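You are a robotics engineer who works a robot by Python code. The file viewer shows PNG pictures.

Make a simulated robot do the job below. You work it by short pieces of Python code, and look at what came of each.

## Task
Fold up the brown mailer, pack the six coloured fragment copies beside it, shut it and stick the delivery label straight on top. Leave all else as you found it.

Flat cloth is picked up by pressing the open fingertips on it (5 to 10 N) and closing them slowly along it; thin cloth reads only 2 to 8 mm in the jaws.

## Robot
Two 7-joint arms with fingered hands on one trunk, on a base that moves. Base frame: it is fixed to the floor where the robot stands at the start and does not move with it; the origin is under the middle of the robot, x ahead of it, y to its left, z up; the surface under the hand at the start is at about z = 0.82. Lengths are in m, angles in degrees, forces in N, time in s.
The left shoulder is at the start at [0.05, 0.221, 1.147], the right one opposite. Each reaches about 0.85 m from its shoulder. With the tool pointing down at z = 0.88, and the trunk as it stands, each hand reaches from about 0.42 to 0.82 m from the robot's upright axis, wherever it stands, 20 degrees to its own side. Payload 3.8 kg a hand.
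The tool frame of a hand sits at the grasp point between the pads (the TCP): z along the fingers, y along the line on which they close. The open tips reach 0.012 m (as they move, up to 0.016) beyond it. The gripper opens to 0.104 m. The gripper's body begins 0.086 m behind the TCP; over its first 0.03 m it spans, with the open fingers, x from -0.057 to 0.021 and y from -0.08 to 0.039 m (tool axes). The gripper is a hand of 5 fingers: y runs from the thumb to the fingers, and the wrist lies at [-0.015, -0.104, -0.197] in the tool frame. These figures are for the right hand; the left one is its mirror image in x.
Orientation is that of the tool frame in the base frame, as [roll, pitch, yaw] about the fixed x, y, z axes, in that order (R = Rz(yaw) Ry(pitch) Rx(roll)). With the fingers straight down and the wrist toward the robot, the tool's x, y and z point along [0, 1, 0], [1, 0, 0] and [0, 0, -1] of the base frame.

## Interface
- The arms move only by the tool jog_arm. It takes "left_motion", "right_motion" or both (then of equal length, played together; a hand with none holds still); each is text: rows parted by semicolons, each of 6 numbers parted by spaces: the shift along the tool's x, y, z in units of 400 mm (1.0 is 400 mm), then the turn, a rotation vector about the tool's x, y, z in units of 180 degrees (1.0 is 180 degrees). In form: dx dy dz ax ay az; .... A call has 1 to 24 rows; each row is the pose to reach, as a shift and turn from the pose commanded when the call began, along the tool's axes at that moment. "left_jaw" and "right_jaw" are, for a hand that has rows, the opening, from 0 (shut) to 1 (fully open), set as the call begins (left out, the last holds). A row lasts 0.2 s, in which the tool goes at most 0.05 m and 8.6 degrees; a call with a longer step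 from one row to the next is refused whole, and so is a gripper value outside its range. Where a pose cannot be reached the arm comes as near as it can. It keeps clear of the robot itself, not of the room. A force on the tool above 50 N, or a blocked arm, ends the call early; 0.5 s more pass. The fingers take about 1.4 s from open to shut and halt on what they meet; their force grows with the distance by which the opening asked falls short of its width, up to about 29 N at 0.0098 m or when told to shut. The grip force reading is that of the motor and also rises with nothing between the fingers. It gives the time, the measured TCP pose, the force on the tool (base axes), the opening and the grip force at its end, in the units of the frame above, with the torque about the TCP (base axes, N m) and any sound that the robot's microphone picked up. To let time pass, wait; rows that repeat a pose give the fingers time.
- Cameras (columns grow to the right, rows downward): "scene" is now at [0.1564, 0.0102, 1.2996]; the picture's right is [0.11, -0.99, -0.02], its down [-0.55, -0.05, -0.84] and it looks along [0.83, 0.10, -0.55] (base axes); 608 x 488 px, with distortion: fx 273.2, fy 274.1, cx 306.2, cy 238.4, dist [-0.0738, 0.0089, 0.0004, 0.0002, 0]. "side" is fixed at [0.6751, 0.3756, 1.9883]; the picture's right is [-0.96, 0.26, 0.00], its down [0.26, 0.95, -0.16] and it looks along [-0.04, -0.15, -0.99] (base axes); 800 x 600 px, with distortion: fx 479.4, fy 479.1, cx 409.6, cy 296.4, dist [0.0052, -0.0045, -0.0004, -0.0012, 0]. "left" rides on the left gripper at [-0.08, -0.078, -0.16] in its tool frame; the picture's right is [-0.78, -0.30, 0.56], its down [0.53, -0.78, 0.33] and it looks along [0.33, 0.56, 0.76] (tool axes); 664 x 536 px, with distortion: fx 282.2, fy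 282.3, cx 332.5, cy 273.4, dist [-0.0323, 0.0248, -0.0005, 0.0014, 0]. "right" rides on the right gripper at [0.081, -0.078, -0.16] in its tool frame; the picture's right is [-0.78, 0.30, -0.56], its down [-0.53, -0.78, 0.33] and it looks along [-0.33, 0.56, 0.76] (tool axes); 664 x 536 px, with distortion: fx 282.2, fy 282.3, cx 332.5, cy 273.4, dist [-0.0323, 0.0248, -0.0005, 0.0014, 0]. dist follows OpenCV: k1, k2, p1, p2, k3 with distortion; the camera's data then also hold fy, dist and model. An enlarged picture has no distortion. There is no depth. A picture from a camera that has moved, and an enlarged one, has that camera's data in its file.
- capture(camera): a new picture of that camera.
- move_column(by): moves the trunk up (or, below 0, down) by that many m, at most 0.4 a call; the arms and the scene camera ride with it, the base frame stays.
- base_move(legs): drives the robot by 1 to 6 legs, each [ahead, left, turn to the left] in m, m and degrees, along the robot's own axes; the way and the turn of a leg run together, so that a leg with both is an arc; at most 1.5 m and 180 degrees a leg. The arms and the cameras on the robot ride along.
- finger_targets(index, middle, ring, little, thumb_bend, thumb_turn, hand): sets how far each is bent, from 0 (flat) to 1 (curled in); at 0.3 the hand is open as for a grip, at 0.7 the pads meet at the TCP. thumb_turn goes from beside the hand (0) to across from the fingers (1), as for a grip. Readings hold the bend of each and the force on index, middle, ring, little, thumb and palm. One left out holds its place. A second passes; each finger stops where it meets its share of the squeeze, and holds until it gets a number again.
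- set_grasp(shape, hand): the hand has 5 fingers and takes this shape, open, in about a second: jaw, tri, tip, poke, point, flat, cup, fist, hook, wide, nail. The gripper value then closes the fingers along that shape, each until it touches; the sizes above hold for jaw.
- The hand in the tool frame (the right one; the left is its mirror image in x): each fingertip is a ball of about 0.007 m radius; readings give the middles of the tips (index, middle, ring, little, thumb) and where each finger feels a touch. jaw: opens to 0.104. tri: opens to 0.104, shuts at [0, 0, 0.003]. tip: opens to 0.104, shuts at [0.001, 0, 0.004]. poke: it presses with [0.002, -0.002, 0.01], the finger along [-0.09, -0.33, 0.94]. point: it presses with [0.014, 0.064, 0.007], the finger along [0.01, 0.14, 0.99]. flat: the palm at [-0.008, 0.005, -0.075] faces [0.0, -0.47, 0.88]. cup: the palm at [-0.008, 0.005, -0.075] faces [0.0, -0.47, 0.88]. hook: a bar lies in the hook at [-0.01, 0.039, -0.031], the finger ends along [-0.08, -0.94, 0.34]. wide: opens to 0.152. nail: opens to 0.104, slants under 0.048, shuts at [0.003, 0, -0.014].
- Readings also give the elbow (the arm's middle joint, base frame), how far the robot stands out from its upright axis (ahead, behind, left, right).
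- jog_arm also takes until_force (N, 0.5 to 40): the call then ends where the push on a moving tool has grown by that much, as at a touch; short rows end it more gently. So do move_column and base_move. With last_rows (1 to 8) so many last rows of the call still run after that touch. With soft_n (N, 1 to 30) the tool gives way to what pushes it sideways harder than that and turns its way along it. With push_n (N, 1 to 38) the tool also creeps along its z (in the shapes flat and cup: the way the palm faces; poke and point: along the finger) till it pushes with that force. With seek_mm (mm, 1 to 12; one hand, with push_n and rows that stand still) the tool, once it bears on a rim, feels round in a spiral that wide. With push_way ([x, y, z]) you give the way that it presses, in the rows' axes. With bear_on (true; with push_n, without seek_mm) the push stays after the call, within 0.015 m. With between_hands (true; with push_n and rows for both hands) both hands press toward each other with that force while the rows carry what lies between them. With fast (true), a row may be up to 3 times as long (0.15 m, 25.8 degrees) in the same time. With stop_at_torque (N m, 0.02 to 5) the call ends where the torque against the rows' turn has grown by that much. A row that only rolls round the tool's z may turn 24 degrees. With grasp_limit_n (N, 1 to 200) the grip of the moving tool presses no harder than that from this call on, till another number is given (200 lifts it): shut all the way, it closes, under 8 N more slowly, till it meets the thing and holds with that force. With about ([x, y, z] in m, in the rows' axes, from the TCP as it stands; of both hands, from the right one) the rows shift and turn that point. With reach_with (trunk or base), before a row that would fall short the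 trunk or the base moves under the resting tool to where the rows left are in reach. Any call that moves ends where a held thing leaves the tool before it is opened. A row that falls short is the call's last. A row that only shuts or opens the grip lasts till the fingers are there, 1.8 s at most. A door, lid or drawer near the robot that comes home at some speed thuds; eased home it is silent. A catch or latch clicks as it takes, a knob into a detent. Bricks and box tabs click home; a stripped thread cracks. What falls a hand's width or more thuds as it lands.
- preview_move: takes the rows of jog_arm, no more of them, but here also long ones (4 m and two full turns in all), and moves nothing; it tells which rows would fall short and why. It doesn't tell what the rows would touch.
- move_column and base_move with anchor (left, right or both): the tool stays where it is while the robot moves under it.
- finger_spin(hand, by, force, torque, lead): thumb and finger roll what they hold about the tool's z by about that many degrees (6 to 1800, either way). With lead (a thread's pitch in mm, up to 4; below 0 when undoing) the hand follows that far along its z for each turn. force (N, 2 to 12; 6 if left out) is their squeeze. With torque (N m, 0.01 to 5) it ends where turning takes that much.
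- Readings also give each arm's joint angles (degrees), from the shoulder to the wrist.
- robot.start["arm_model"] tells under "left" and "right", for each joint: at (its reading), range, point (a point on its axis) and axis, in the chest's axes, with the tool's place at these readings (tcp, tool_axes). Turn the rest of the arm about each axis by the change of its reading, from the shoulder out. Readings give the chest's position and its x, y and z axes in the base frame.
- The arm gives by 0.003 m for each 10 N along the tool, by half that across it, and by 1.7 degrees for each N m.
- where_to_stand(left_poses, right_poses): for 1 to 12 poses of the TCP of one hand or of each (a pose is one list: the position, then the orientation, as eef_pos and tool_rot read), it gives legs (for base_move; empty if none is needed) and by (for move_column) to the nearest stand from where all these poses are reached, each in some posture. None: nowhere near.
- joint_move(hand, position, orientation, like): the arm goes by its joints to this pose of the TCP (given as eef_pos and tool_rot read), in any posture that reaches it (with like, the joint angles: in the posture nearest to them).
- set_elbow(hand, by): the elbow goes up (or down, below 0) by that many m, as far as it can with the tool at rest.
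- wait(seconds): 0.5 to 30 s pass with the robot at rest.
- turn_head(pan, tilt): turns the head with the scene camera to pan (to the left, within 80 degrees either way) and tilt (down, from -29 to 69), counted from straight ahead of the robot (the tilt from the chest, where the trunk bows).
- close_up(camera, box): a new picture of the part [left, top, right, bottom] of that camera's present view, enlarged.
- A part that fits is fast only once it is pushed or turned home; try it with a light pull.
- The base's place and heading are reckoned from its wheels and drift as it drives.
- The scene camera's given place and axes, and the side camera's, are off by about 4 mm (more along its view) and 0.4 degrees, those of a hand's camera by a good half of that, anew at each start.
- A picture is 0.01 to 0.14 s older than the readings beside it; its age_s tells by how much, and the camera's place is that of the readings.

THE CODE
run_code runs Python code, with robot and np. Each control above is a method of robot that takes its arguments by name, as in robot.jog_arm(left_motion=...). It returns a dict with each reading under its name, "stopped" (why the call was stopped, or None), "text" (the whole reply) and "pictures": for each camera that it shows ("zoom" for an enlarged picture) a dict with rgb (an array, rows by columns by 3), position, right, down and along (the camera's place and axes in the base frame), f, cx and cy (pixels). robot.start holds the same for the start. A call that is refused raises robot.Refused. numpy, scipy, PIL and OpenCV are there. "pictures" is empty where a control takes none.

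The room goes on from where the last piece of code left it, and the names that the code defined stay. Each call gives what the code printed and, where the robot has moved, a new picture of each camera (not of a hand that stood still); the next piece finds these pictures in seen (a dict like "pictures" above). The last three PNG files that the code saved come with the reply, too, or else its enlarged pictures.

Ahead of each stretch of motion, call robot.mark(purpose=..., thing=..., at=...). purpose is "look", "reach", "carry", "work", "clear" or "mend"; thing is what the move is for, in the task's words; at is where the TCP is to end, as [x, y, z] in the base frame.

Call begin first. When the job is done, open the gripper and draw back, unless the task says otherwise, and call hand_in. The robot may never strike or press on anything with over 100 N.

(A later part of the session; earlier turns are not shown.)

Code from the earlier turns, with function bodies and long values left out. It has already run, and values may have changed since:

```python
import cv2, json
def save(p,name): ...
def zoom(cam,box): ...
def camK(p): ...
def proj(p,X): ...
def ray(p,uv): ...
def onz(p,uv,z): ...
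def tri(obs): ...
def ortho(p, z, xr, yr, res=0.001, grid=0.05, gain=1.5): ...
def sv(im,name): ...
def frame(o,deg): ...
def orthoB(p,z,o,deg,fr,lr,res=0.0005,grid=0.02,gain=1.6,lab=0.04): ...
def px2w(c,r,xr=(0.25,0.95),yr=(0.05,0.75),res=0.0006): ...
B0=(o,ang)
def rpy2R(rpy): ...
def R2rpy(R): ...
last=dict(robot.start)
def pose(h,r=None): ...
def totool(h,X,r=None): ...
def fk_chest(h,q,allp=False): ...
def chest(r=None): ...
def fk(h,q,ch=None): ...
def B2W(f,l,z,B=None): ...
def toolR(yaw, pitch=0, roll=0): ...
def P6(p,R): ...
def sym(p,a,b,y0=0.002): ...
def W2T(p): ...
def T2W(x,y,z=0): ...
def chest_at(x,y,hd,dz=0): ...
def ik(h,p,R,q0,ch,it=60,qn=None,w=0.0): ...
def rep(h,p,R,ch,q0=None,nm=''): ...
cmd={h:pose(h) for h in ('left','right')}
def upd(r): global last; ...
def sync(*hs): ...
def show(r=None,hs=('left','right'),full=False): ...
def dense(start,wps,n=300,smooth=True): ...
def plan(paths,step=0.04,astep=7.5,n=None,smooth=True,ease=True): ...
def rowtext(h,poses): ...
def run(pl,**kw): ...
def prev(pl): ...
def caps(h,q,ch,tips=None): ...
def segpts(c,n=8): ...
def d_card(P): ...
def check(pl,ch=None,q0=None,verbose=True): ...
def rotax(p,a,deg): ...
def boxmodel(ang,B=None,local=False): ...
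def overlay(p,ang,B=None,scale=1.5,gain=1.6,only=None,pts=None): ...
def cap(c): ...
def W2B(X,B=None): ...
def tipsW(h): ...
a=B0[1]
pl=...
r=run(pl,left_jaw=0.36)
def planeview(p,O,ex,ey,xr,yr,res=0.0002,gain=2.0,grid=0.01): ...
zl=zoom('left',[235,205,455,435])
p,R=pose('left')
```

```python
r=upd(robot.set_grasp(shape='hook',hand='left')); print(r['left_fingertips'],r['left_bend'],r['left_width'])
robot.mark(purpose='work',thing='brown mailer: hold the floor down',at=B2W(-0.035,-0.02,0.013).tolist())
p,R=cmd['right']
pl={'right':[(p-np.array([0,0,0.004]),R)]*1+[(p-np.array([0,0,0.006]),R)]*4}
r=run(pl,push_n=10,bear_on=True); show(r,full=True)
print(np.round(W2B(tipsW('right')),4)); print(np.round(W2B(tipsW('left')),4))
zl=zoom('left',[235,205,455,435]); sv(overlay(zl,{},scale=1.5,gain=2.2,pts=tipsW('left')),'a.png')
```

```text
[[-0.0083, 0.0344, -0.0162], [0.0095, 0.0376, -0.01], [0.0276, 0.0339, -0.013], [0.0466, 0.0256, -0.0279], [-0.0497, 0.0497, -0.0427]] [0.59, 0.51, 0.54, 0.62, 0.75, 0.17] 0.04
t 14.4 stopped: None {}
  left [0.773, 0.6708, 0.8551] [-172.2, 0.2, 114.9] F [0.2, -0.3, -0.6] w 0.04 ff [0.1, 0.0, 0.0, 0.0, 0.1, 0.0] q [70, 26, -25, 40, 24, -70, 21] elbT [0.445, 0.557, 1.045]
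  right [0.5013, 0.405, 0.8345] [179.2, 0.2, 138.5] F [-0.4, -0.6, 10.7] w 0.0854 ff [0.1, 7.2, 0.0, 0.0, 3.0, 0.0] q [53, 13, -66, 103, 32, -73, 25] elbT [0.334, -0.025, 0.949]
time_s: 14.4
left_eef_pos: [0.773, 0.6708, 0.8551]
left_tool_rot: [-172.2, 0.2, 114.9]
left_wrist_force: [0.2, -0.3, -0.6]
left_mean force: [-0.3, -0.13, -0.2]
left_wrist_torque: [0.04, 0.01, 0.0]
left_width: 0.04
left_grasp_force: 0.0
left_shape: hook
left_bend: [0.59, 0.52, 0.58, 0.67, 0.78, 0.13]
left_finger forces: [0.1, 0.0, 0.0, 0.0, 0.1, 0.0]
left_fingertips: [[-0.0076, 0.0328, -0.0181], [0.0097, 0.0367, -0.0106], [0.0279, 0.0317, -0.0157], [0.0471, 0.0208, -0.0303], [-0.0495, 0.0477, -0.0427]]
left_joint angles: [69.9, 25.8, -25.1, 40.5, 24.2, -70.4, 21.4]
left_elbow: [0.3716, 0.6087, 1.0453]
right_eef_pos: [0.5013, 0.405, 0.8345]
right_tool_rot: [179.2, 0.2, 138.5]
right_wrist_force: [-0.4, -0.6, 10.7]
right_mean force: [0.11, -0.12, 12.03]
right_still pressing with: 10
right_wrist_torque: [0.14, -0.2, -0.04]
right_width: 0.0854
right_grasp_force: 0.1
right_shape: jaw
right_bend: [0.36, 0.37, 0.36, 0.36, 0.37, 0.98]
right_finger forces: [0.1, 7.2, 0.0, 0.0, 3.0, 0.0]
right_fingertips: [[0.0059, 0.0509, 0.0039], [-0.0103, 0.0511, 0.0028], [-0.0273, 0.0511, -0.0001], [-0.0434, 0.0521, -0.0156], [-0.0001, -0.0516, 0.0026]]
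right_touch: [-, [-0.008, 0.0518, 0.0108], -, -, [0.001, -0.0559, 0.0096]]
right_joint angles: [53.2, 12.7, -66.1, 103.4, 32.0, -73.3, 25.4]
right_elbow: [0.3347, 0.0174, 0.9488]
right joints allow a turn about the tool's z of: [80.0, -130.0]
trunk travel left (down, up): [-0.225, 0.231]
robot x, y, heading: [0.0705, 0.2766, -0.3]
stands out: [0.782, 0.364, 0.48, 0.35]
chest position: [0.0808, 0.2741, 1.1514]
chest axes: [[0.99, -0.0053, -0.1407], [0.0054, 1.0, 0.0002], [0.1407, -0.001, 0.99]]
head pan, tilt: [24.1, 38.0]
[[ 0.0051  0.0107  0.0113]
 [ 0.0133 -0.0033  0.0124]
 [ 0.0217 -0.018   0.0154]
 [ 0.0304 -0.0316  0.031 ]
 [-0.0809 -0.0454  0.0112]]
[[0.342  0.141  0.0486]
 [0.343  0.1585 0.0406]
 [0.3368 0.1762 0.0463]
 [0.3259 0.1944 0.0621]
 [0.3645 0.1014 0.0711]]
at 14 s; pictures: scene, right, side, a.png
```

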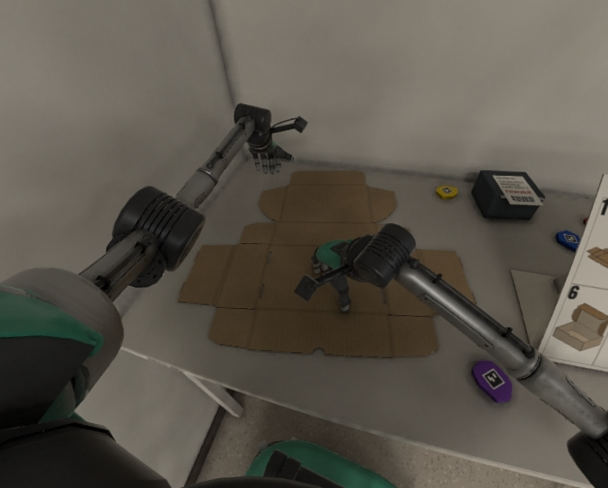

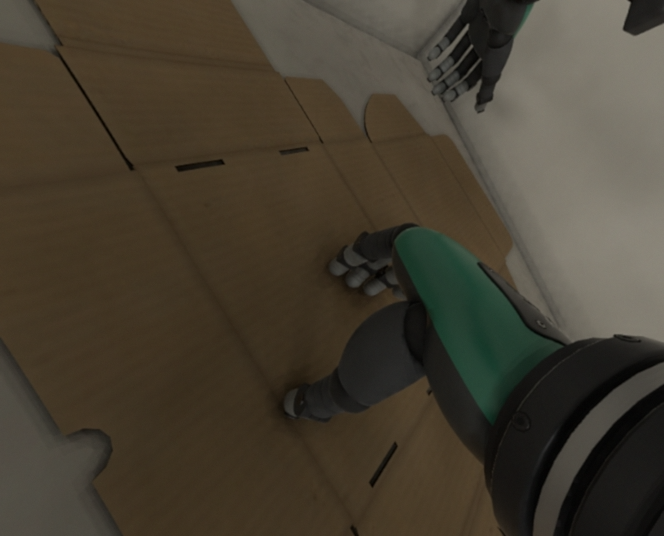

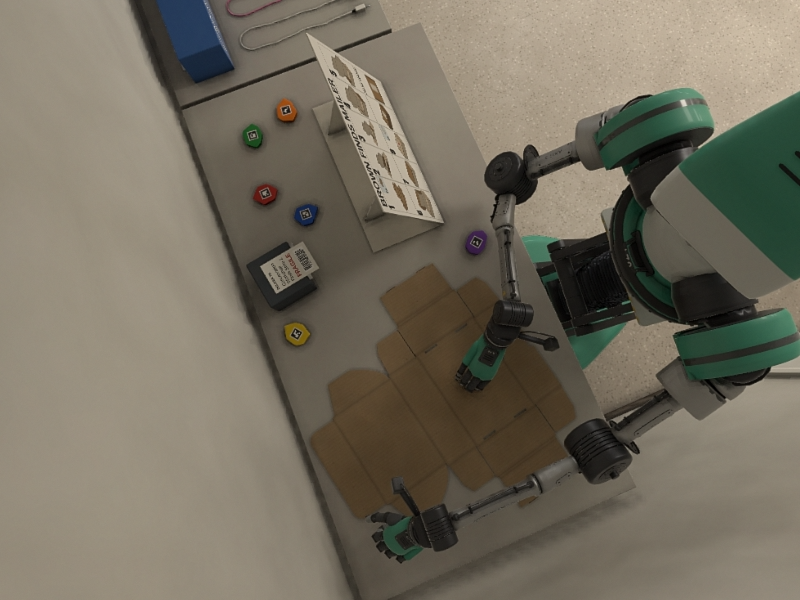

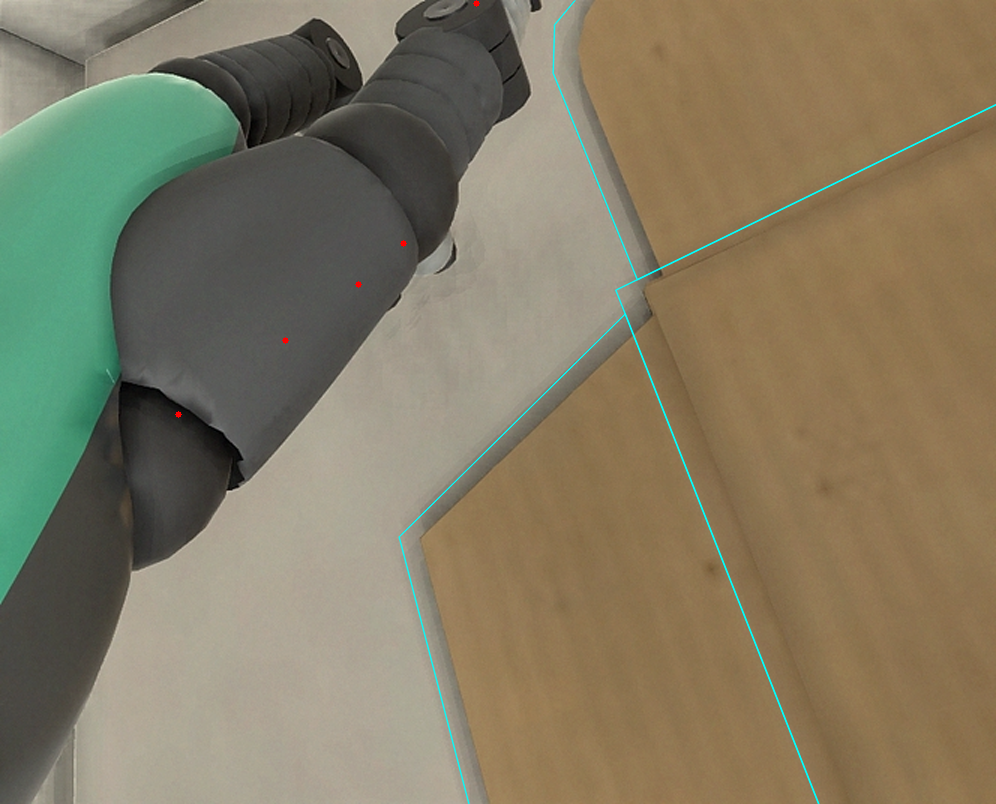

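```python
robot.mark(purpose='reach',thing='brown mailer: back wall and lid',at=B2W(0.30,0.145,0.005).tolist())
r=upd(robot.finger_targets(hand='left',middle=0.0,ring=0.0,little=0.0,thumb_bend=0.1,thumb_turn=0.1)); show(r); print(r['left_fingertips'],r['left_bend'])
print(np.round(W2B(tipsW('left')),4))
zl=zoom('left',[215,150,475,400]); sv(overlay(zl,None,scale=1.3,gain=2.2,pts=tipsW('left')),'a.png')
zr=zoom('right',[400,10,520,130]); sv(overlay(zr,None,scale=1.3,gain=2.2,pts=tipsW('left')),'b.png')
```

```text
t 16.4 stopped: None {}
  left [0.773, 0.671, 0.8553] [-172.2, 0.2, 114.9] F [-0.1, -0.1, 0.7] w 0.1244 ff [0.1, 0.0, 0.0, 0.0, 0.0, 0.0] q [70, 26, -25, 40, 24, -70, 21] elbT [0.446, 0.559, 1.041]
  right [0.5008, 0.4046, 0.8349] [179.3, 0.2, 138.5] F [-0.6, -1.0, 11.3] w 0.0899 ff [3.4, 2.1, 0.1, 0.0, 6.2, 0.1] q [53, 13, -66, 104, 32, -73, 25] elbT [0.334, -0.025, 0.949]
[[-0.0076, 0.0328, -0.0181], [0.0107, 0.0857, -0.0084], [0.0314, 0.0783, -0.0125], [0.0523, 0.0603, -0.0273], [-0.1036, -0.0496, -0.0744]] [0.59, 0.15, 0.17, 0.27, 0.02, 0.15]
[[0.3421 0.1412 0.0488]
 [0.3909 0.1649 0.032 ]
 [0.3819 0.1847 0.0369]
 [0.364  0.2039 0.054 ]
 [0.2788 0.0381 0.1161]]
at 16 s; pictures: scene, right, left, side, a.png, b.png
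```

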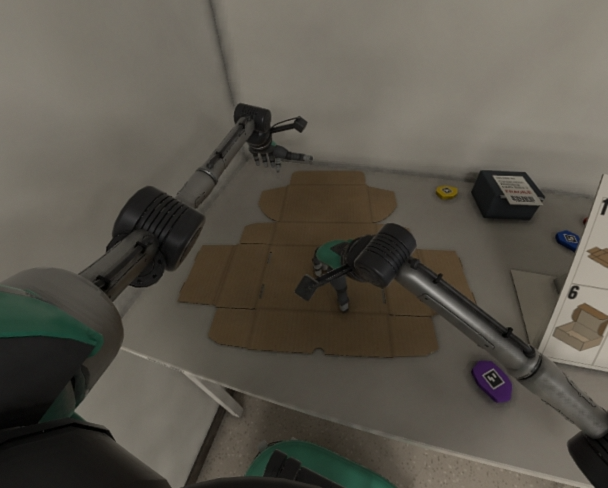

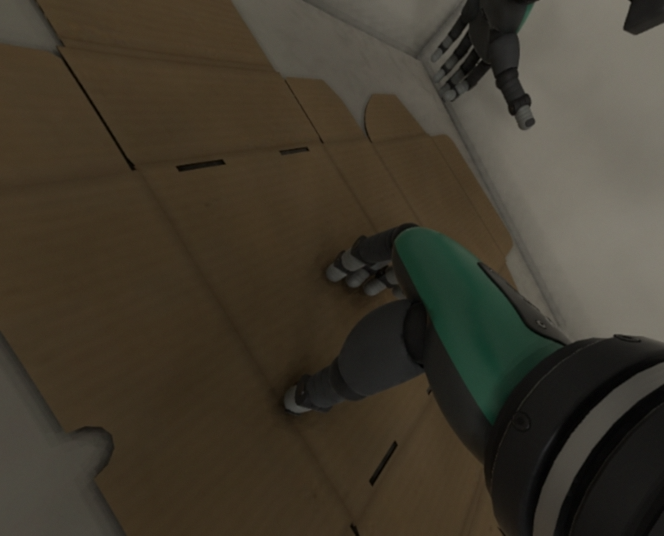

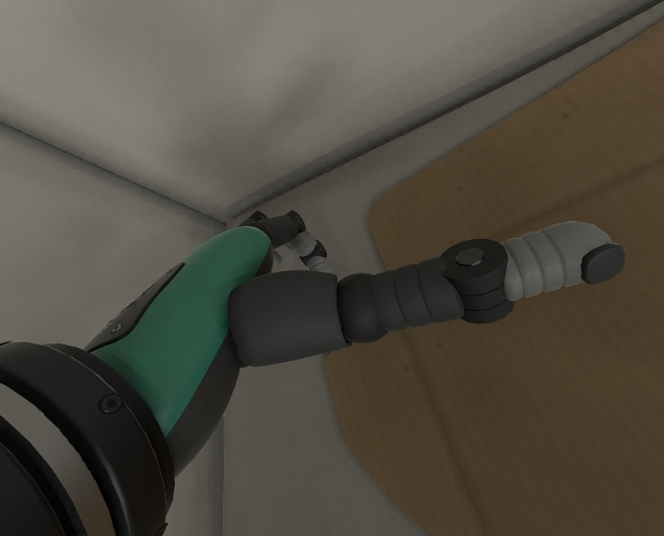

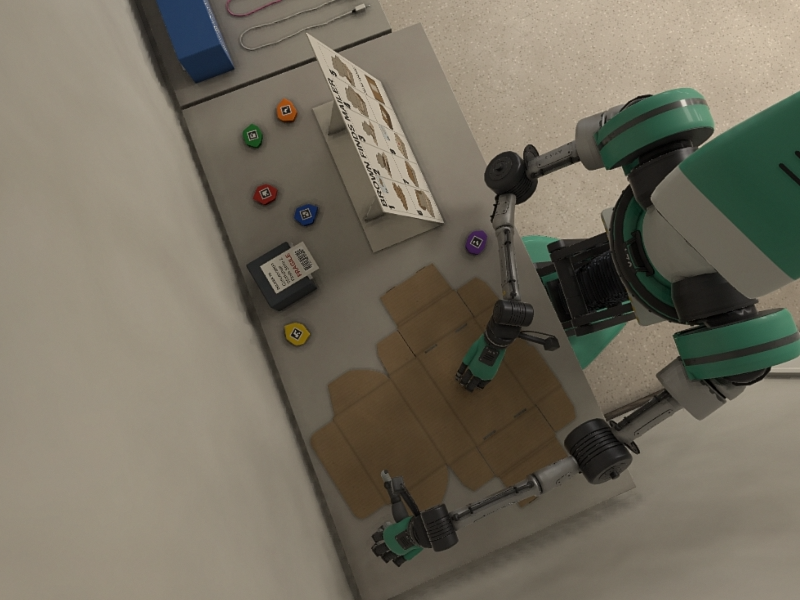

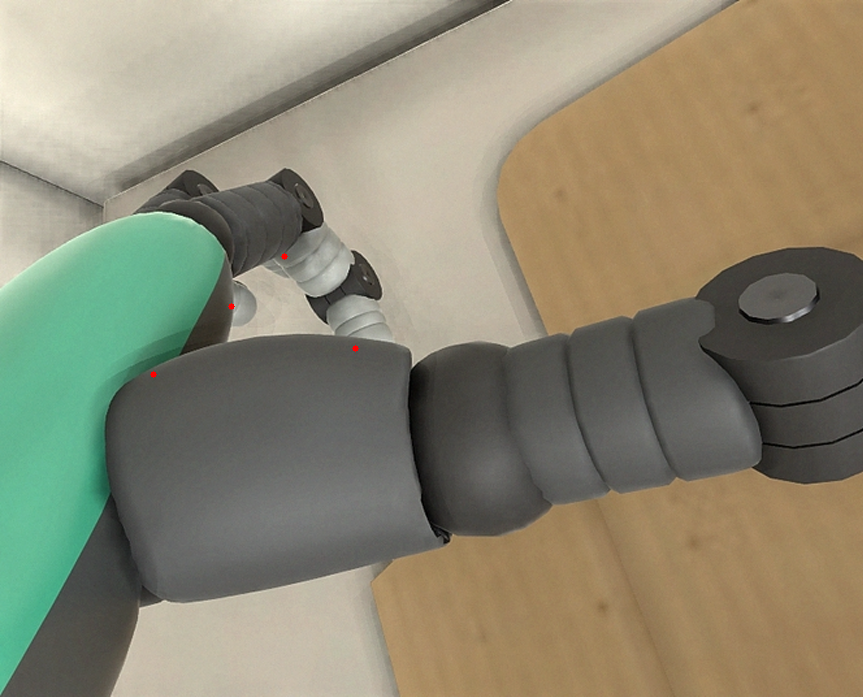

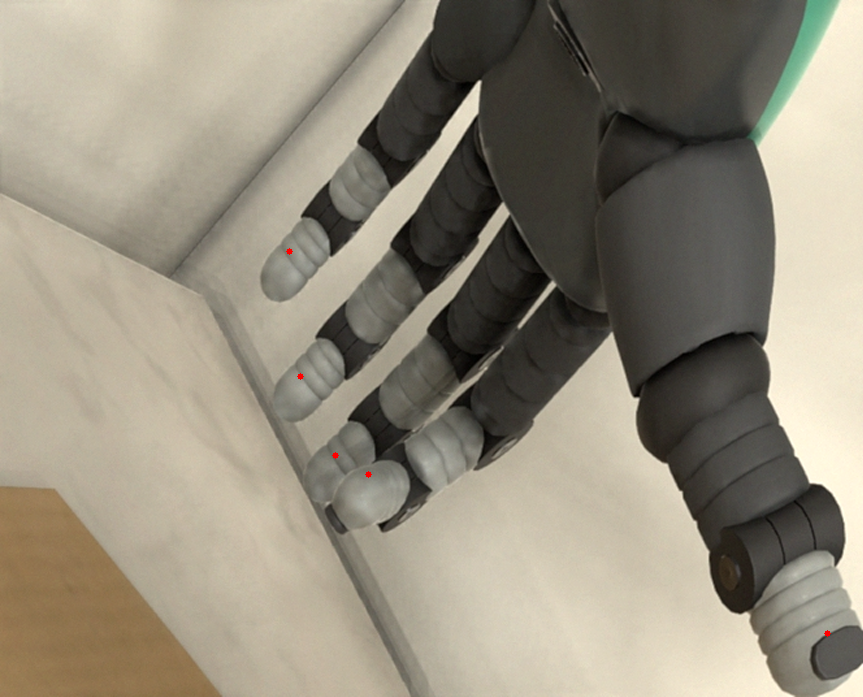

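```python
r=robot.capture(camera='left'); print(r.keys()); 
z5=zoom('left',[520,195,660,310]); sv(overlay(z5,None,scale=1.3,gain=2.2,pts=tipsW('left')),'a.png')
z6=zoom('left',[255,190,355,280]); sv(overlay(z6,None,scale=1.3,gain=2.2,pts=tipsW('left')),'b.png')
z7=zoom('right',[250,360,350,440]); sv(overlay(z7,None,scale=1.3,gain=2.2,pts=tipsW('right')),'c.png')
p,R=pose('left')
def onplane(p,uv,O,n):
    c,v=ray(p,uv); return c+v*(((O-c)@n)/(v@n))[:,None]
zl_=zl
for nm,uv in dict(PIP=[306/1.3,194/1.3],DIP=[366/1.3,272/1.3]).items():
    print(nm,np.round(totool('left',onplane(zl_,[uv],p-0.016*R[:,0],R[:,0])),4))
```

```text
dict_keys(['stopped', 'text', 'taken', 'pictures'])
PIP [[-0.016   0.0724 -0.0326]]
DIP [[-0.016   0.0544 -0.0144]]
at 16 s; pictures: a.png, b.png, c.png
```

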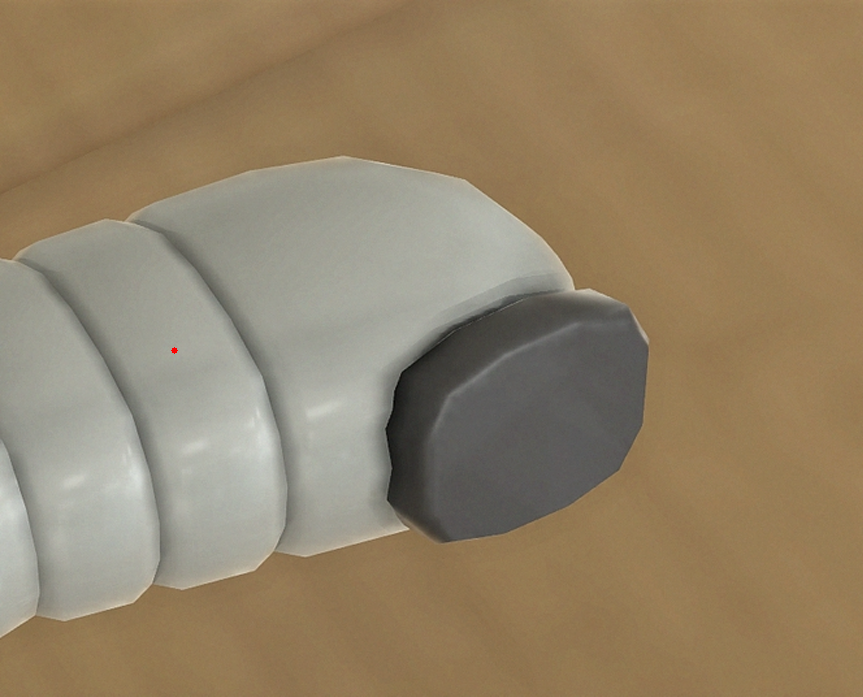

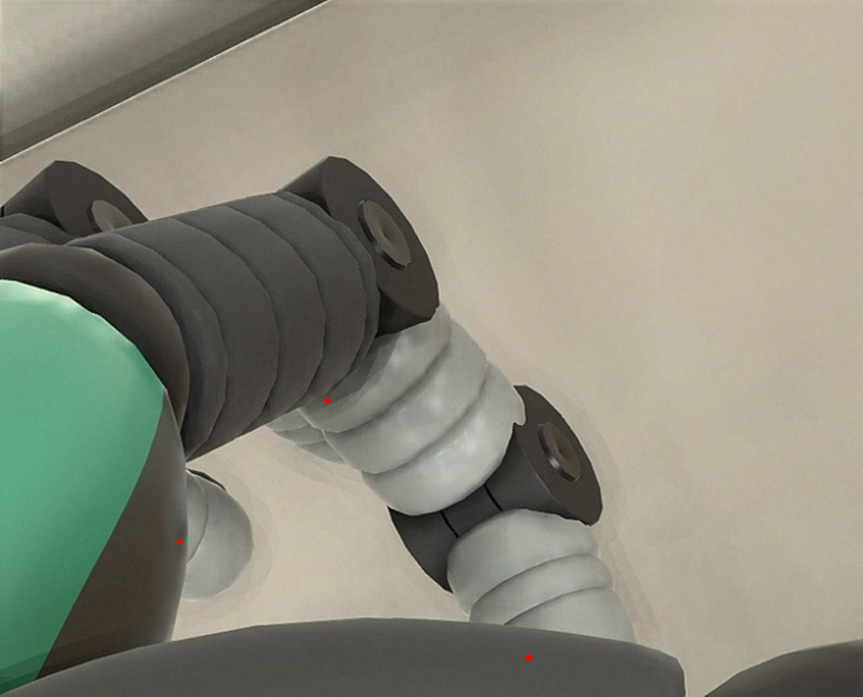

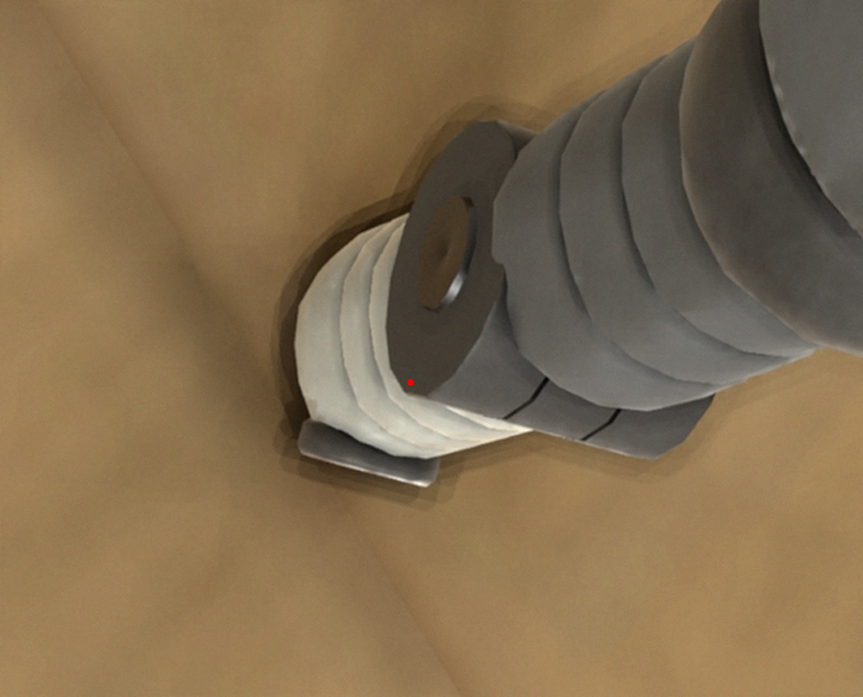

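```python
def tcp_for(h,tipB,R,tip):   # TCP pose that puts tool-point `tip` at box coords tipB
    return (B2W(*tipB)-R@np.array(tip),R)
IDX=np.array([-0.0076,0.0328,-0.0181])
a=B0[1]; sync('left')
Rs=toolR(a+8,18)
pl=plan({'left':[tcp_for('left',(0.333,0.140,0.014),Rs,IDX)]},step=0.02,astep=6)
check(pl)
r=run(pl); show(r); print(r['left_fingertips'],r['left_bend']); print(np.round(W2B(tipsW('left')),4))
```

```text
6 rows {'ik_left': (-0.0, 5, 0.0), 'wall': (0.101, 5, 'left', 'elbow'), 'backwall': (0.071, 0, 'left', 'f1'), 'card': (0.148, 5, 'right', 'elbow'), 'table': (0.046, 5, 'left', 'palm1'), 'hands': (0.112, 0, 'elbow', 'cam')} {'left': [45, 33, -26, 68, 4, -51, 47]}
t 18.2 stopped: None {}
  left [0.7731, 0.6732, 0.8058] [162.1, -0.3, 116.3] F [-0.1, 0.1, -0.3] w 0.1244 ff [0.0, 0.0, 0.1, 0.0, 0.0, 0.0] q [45, 32, -25, 68, 3, -51, 46] elbT [0.374, 0.596, 0.959]
  right [0.5009, 0.4053, 0.835] [179.4, 0.3, 138.5] F [0.0, -0.5, 11.4] w 0.0899 ff [0.1, 6.8, 0.0, 0.1, 3.3, 0.0] q [53, 13, -66, 103, 32, -74, 25] elbT [0.334, -0.025, 0.949]
[[-0.0076, 0.0328, -0.0181], [0.0107, 0.1054, -0.0171], [0.0318, 0.0972, -0.0243], [0.0549, 0.076, -0.0361], [-0.1036, -0.0496, -0.0744]] [0.59, 0.0, 0.0, 0.0, 0.02, 0.15]
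[[0.3338 0.1427 0.0131]
 [0.4002 0.1699 0.0345]
 [0.3874 0.1895 0.039 ]
 [0.3608 0.2092 0.0438]
 [0.2516 0.0348 0.0408]]
at 18 s; pictures: scene, left, side
```

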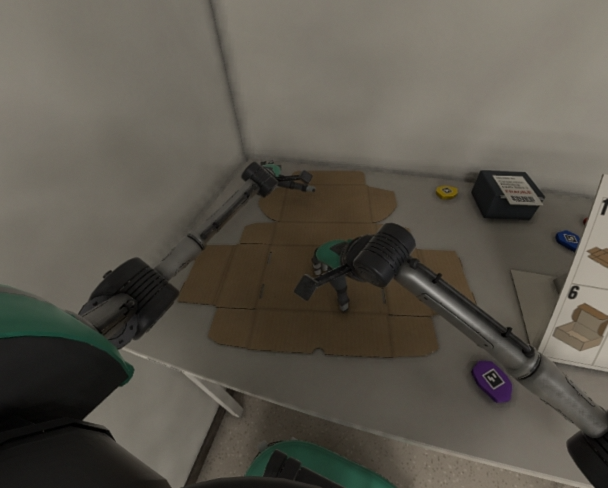

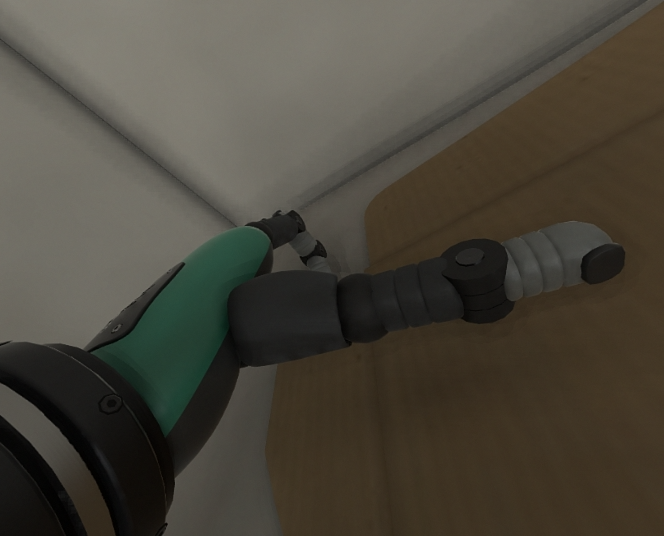

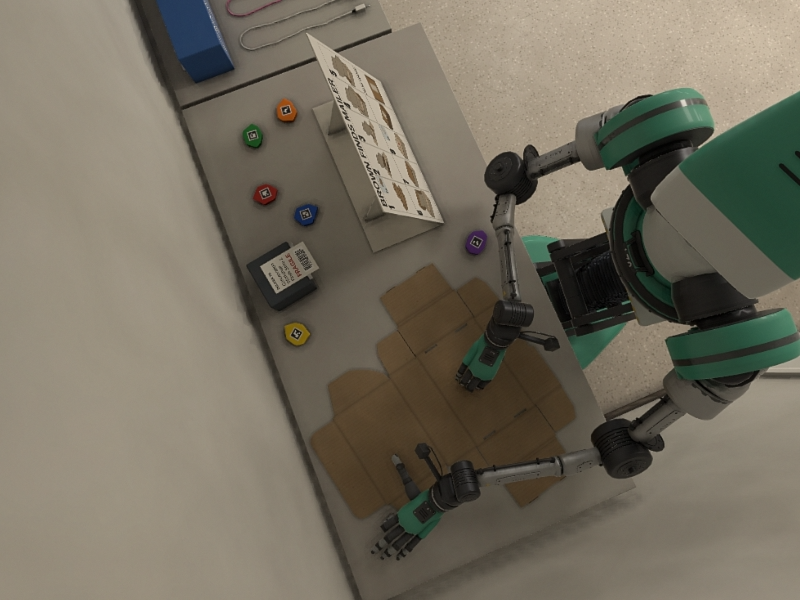

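```python
def down_way(h): return (cmd[h][1].T@np.array([0,0,-1.])).tolist()
def touches(h):
    t=last.get(h+'_touch'); return t
robot.mark(purpose='work',thing='brown mailer: get a nail under the lid',at=tcp_for('left',(0.308,0.14,0.008),Rs,IDX)[0].tolist())
fs=[0.333,0.332,0.330,0.327,0.324,0.321,0.318,0.315,0.312,0.309]
zz=[0.011,0.0095]+[0.009]*8
pl={'left':[tcp_for('left',(f,0.140,z),Rs,IDX) for f,z in zip(fs,zz)]}
r=run(pl,push_n=2.5,push_way=down_way('left'),until_force=6); show(r); print(r.get('left_touch')); print(np.round(W2B(tipsW('left')),4)); print(r['left_fingertips'])
sv(overlay(zoom('right',[340,60,460,170]),None,scale=1.3,gain=2.2,pts=tipsW('left')),'a.png')
```

```text
t 20.7 stopped: None {}
  left [0.7529, 0.6652, 0.8007] [161.9, -0.1, 116.5] F [2.9, -0.2, 3.4] w 0.1263 ff [3.5, 0.0, 0.0, 0.0, 0.0, 0.0] q [40, 34, -24, 75, 2, -53, 49] elbT [0.355, 0.609, 0.95]
  right [0.5012, 0.4055, 0.8349] [179.2, 0.2, 138.5] F [-0.4, -0.4, 10.1] w 0.09 ff [0.1, 6.4, 0.0, 0.1, 3.2, 0.0] q [53, 13, -66, 103, 32, -73, 25] elbT [0.334, -0.025, 0.949]
[[-0.0082, 0.0319, -0.0119], None, None, None, None]
[[0.3162 0.1406 0.0069]
 [0.3783 0.1695 0.0314]
 [0.3654 0.1888 0.0341]
 [0.3387 0.2085 0.0387]
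 [0.23   0.0337 0.0358]]
[[-0.0094, 0.0363, -0.0157], [0.0109, 0.1061, -0.0186], [0.0318, 0.0972, -0.0243], [0.0549, 0.076, -0.0361], [-0.1036, -0.0496, -0.0744]]
at 21 s; pictures: scene, left, side, a.png
```

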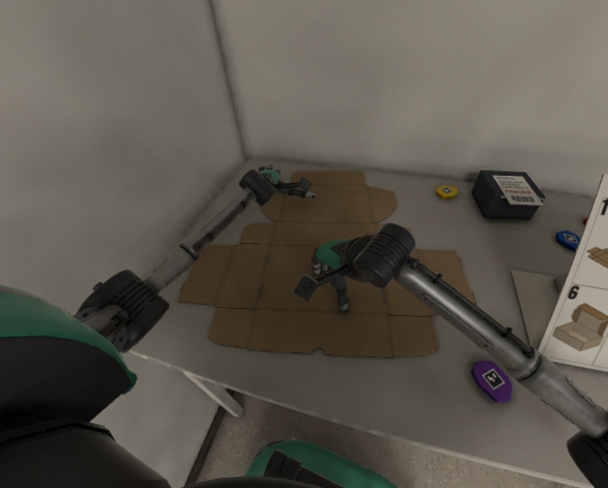

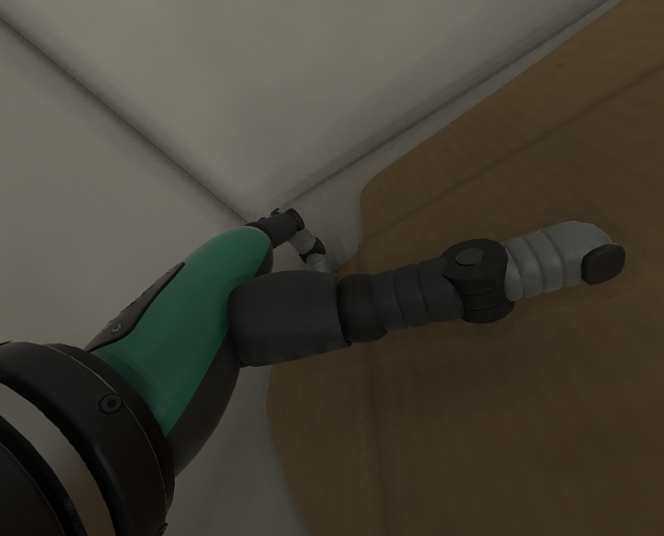

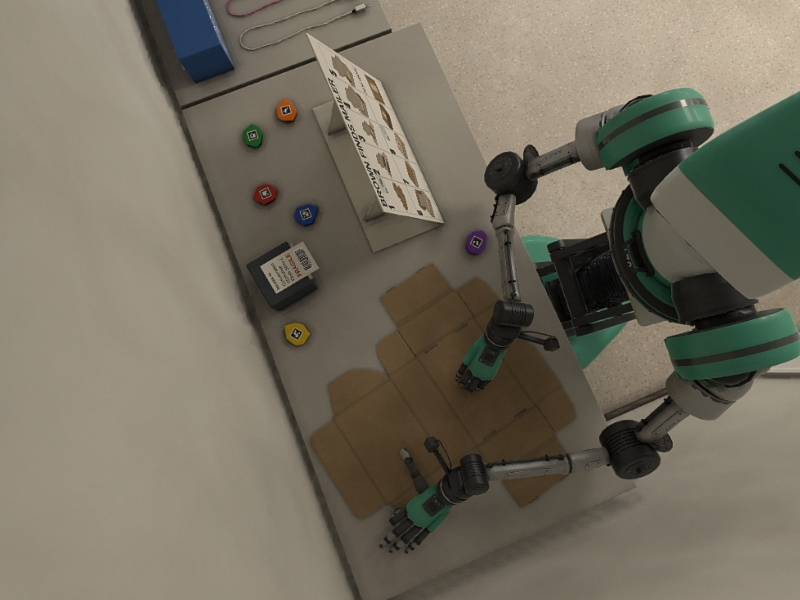

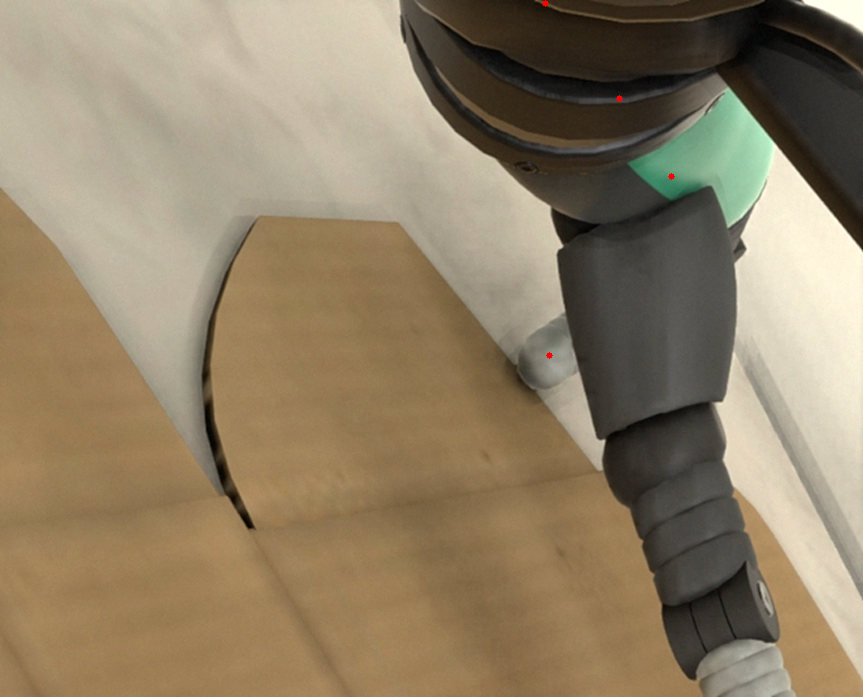

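```python
z8=zoom('right',[390,90,440,135]); sv(overlay(z8,None,scale=1.6,gain=2.4,pts=tipsW('left')),'a.png')
sv(overlay(z8,{},scale=1.6,gain=2.4,pts=tipsW('left')),'b.png')
print(r['text'])
```

```text
time_s: 20.7
left_eef_pos: [0.7529, 0.6652, 0.8007]
left_tool_rot: [161.9, -0.1, 116.5]
left_wrist_force: [2.9, -0.2, 3.4]
left_wrist_torque: [-0.01, -0.03, 0.06]
left_width: 0.1263
left_grasp_force: 1.6
left_shape: fingers
left_bend: [0.57, 0.0, 0.0, 0.0, 0.02, 0.15]
left_finger forces: [3.5, 0.0, 0.0, 0.0, 0.0, 0.0]
left_fingertips: [[-0.0094, 0.0363, -0.0157], [0.0109, 0.1061, -0.0186], [0.0318, 0.0972, -0.0243], [0.0549, 0.076, -0.0361], [-0.1036, -0.0496, -0.0744]]
left_touch: [[-0.0082, 0.0319, -0.0119], -, -, -, -]
left_joint angles: [39.8, 34.2, -24.2, 74.9, 2.5, -53.3, 48.7]
left_elbow: [0.2755, 0.6482, 0.9503]
right_eef_pos: [0.5012, 0.4055, 0.8349]
right_tool_rot: [179.2, 0.2, 138.5]
right_wrist_force: [-0.4, -0.4, 10.1]
right_still pressing with: 10
right_wrist_torque: [0.07, -0.12, -0.02]
right_width: 0.09
right_grasp_force: 5.2
right_shape: jaw
right_bend: [0.37, 0.38, 0.36, 0.36, 0.34, 0.98]
right_finger forces: [0.1, 6.4, 0.0, 0.1, 3.2, 0.0]
right_fingertips: [[0.0056, 0.0501, 0.005], [-0.0111, 0.0488, 0.0041], [-0.0273, 0.0511, -0.0001], [-0.0434, 0.0521, -0.0156], [-0.0008, -0.0509, 0.004]]
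right_touch: [-, [-0.0086, 0.0498, 0.0115], -, -, [-0.0004, -0.0517, 0.0097]]
right_joint angles: [53.2, 12.6, -66.1, 103.4, 32.0, -73.3, 25.4]
right_elbow: [0.3347, 0.0174, 0.9488]
left joints allow a turn about the tool's z of: [90.0, -80.0]
trunk travel left (down, up): [-0.225, 0.231]
robot x, y, heading: [0.0705, 0.2766, -0.3]
stands out: [0.771, 0.364, 0.48, 0.35]
chest position: [0.0809, 0.274, 1.1514]
chest axes: [[0.99, -0.0054, -0.1408], [0.0055, 1.0, 0.0003], [0.1408, -0.0011, 0.99]]
head pan, tilt: [24.1, 38.0]
at 21 s; pictures: a.png, b.png
```

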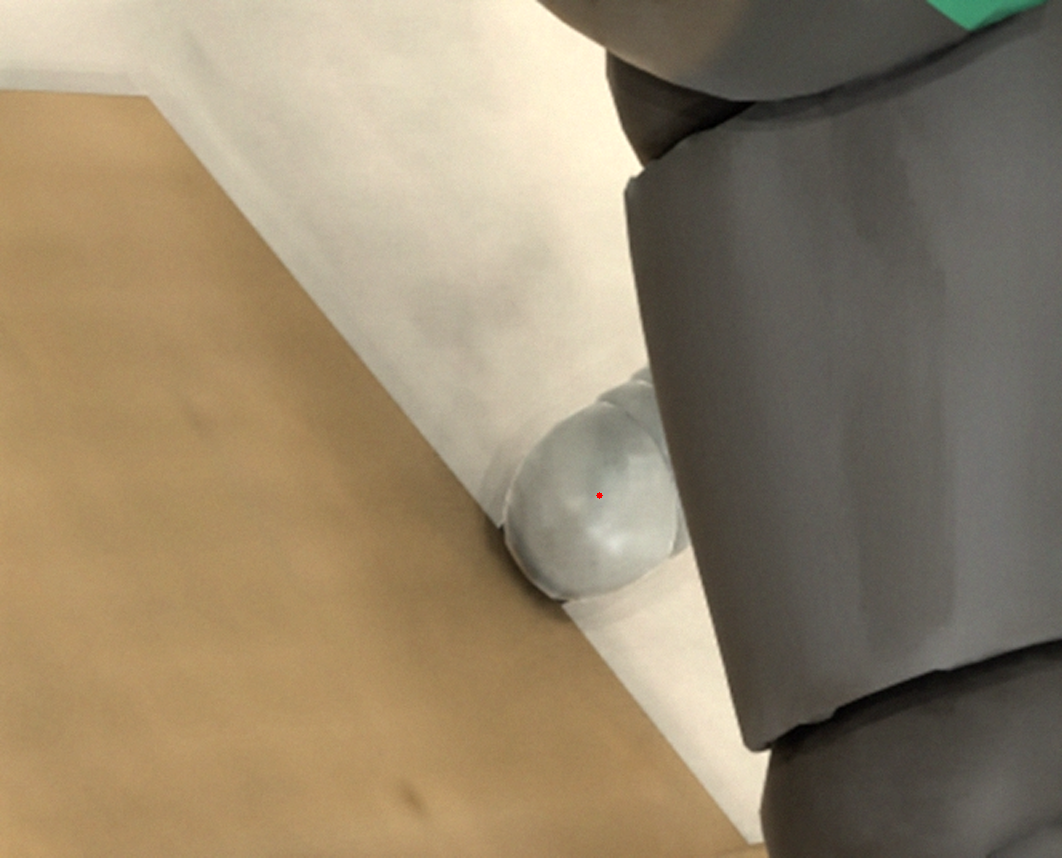

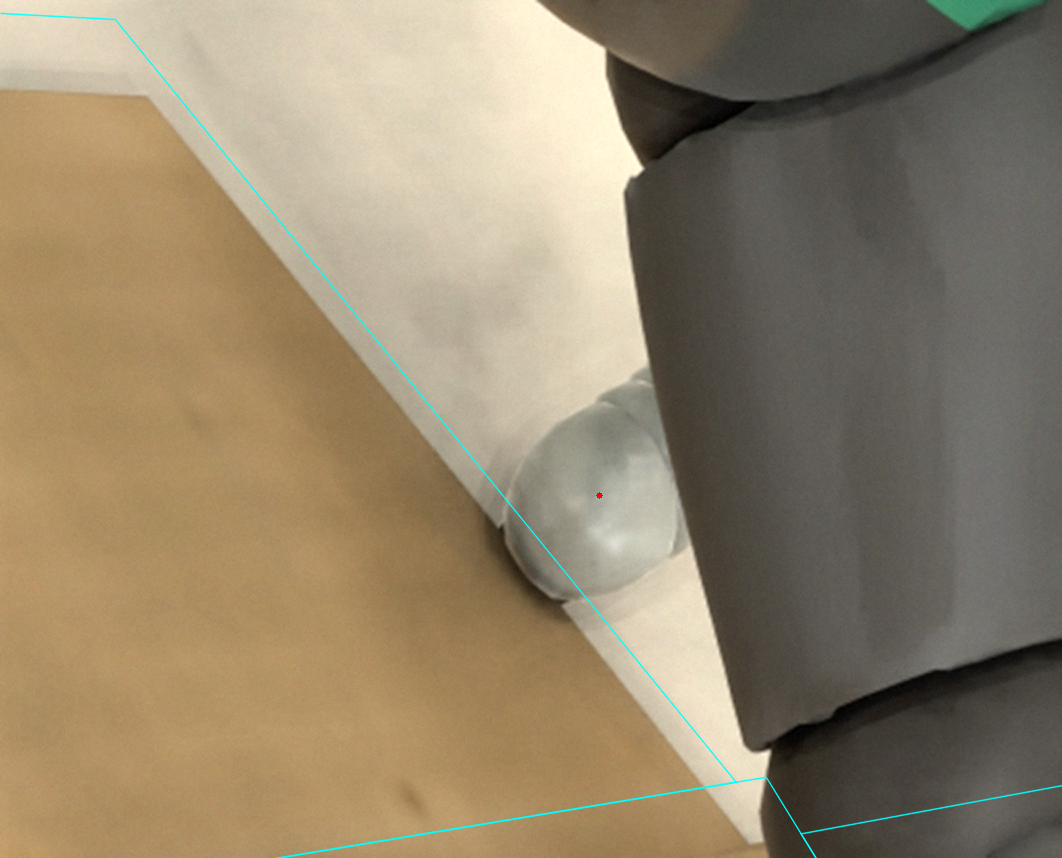

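```python
sync('left'); p,R=cmd['left']; t0=W2B(p+R@IDX); print(t0)
HB=np.array([0.080,0.0015])
r0=np.hypot(t0[0]-HB[0],t0[2]-HB[1]); th0=np.degrees(np.arctan2(t0[2]-HB[1],t0[0]-HB[0])); print(r0,th0)
def arcB(th,rad,pitch,l=0.140,yaw=8):
    return tcp_for('left',(HB[0]+rad*np.cos(np.radians(th)),l,HB[1]+rad*np.sin(np.radians(th))),toolR(B0[1]+yaw,pitch),IDX)
ths=[th0+d for d in (0.5,1.2,2.2,3.5,5,7,9,10.5)]
pit=[18,17.5,16.5,15,13,11,9,8]
pl={'left':[arcB(t,r0-0.001,pp,l=t0[1]) for t,pp in zip(ths,pit)]}
robot.mark(purpose='work',thing='brown mailer: raise the back wall with the lid',at=pl['left'][-1][0].tolist())
r=run(pl); show(r); print(r.get('left_touch')); print(np.round(W2B(tipsW('left')),4)); print(r['left_fingertips'])
sv(overlay(zoom('right',[360,30,500,170]),None,scale=1.3,gain=2.2,pts=tipsW('left')),'a.png')
```

```text
[0.31196873 0.1418153  0.00808122]
0.23206207387999137 1.625110146972046
t 22.9 stopped: None {}
  left [0.741, 0.662, 0.8471] [171.9, -0.5, 116.8] F [-0.8, 1.7, 1.0] w 0.1248 ff [0.0, 0.0, 0.1, 0.0, 0.0, 0.1] q [46, 35, -22, 76, 14, -68, 39] elbT [0.375, 0.611, 0.97]
  right [0.5009, 0.4053, 0.8348] [179.5, 0.1, 138.5] F [-0.9, 0.1, 9.6] w 0.0894 ff [0.1, 6.2, 0.1, 0.0, 3.8, 0.0] q [53, 13, -66, 103, 32, -74, 25] elbT [0.334, -0.025, 0.949]
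None
[[0.3047 0.1437 0.0487]
 [0.3732 0.1716 0.0606]
 [0.3608 0.1909 0.0651]
 [0.3351 0.2105 0.074 ]
 [0.229  0.0352 0.0929]]
[[-0.0072, 0.0334, -0.0171], [0.0109, 0.1061, -0.0186], [0.0318, 0.0972, -0.0243], [0.0549, 0.076, -0.0361], [-0.1036, -0.0496, -0.0744]]
at 23 s; pictures: scene, left, side, a.png
```

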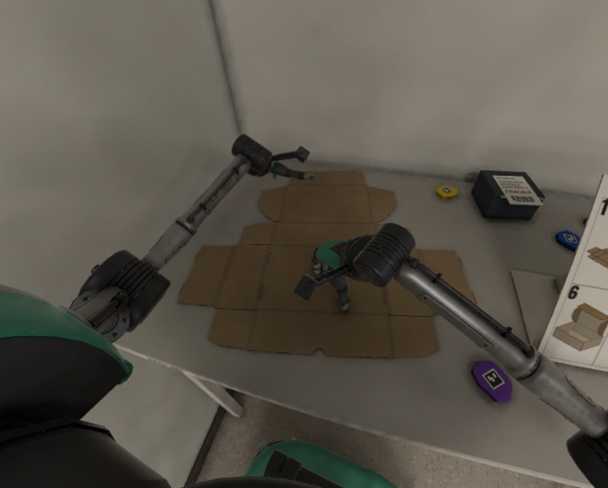

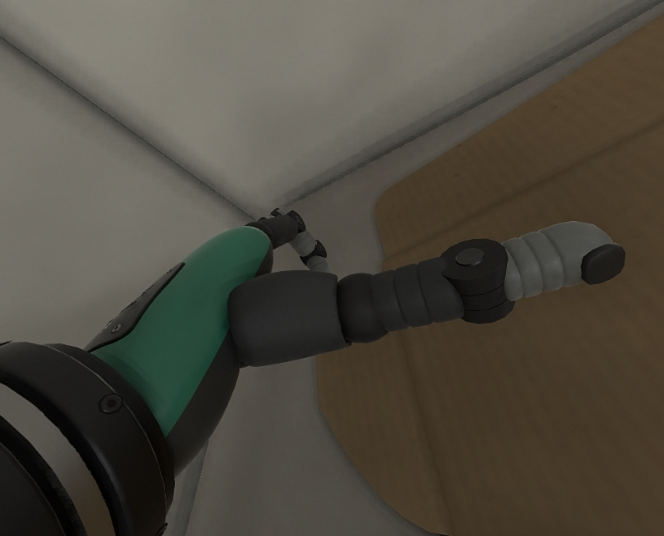

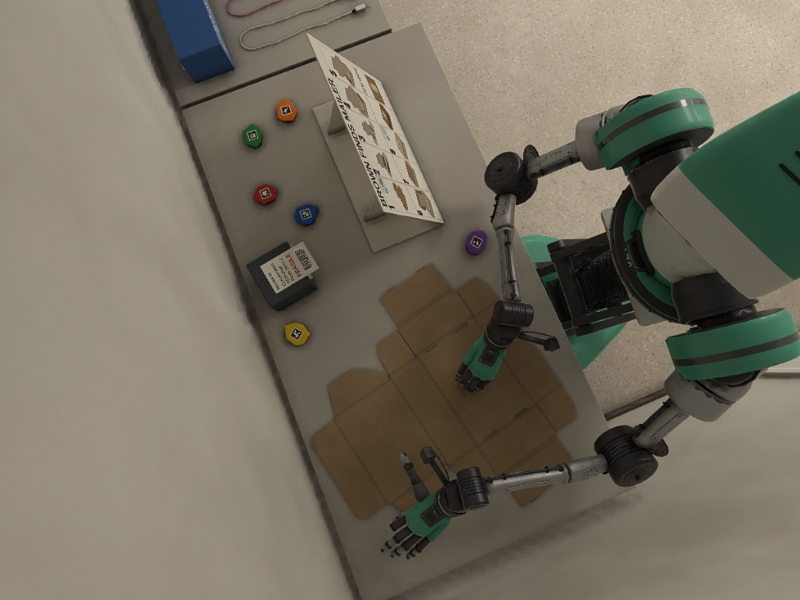

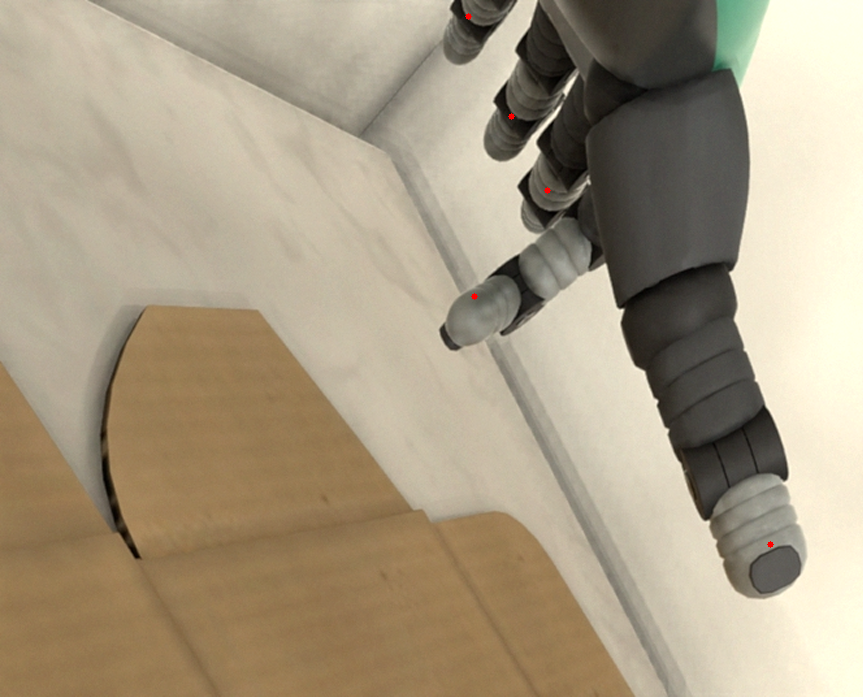

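```python
Rs=toolR(B0[1]+14,13)
robot.mark(purpose='mend',thing='brown mailer: get a nail under the lid',at=tcp_for('left',(0.303,0.14,0.008),Rs,IDX)[0].tolist())
pl=plan({'left':[tcp_for('left',(0.324,0.143,0.030),toolR(B0[1]+12,11),IDX),tcp_for('left',(0.326,0.143,0.012),Rs,IDX)]},step=0.015)
r=run(pl)
fs=[0.325,0.323,0.320,0.317,0.314,0.311,0.308,0.306,0.304,0.303]
zz=[0.0095,0.008]+[0.008]*8
pl={'left':[tcp_for('left',(f,0.143-(0.325-f)*0.2,z),Rs,IDX) for f,z in zip(fs,zz)]}
r=run(pl,push_n=2.5,push_way=down_way('left'),until_force=8); show(r); print(r.get('left_touch')); print(np.round(W2B(tipsW('left')),4)); print(r['left_fingertips'])
sv(overlay(zoom('right',[375,85,445,145]),None,scale=1.5,gain=2.2,pts=tipsW('left')),'a.png')
```

```text
t 26.6 stopped: None {}
  left [0.7442, 0.6562, 0.8063] [166.7, 0.0, 122.9] F [5.5, 4.2, 2.8] w 0.1286 ff [9.6, 0.0, 0.1, 0.0, 0.0, 0.1] q [42, 32, -24, 75, 2, -63, 51] elbT [0.368, 0.598, 0.951]
  right [0.501, 0.4054, 0.8346] [179.1, 0.2, 138.5] F [-1.1, -1.0, 10.2] w 0.0881 ff [0.0, 8.0, 0.0, 0.0, 1.8, 0.1] q [53, 13, -66, 104, 32, -73, 25] elbT [0.335, -0.027, 0.954]
[[-0.0112, 0.0361, -0.0088], None, None, None, None]
[[0.3102 0.1406 0.0108]
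 [0.3678 0.175  0.0288]
 [0.353  0.1928 0.0323]
 [0.3247 0.2095 0.0389]
 [0.2365 0.0237 0.0473]]
[[-0.0084, 0.0394, -0.0159], [0.0109, 0.1061, -0.0186], [0.0318, 0.0972, -0.0243], [0.0549, 0.076, -0.0361], [-0.1036, -0.0496, -0.0744]]
at 27 s; pictures: scene, left, side, a.png
```

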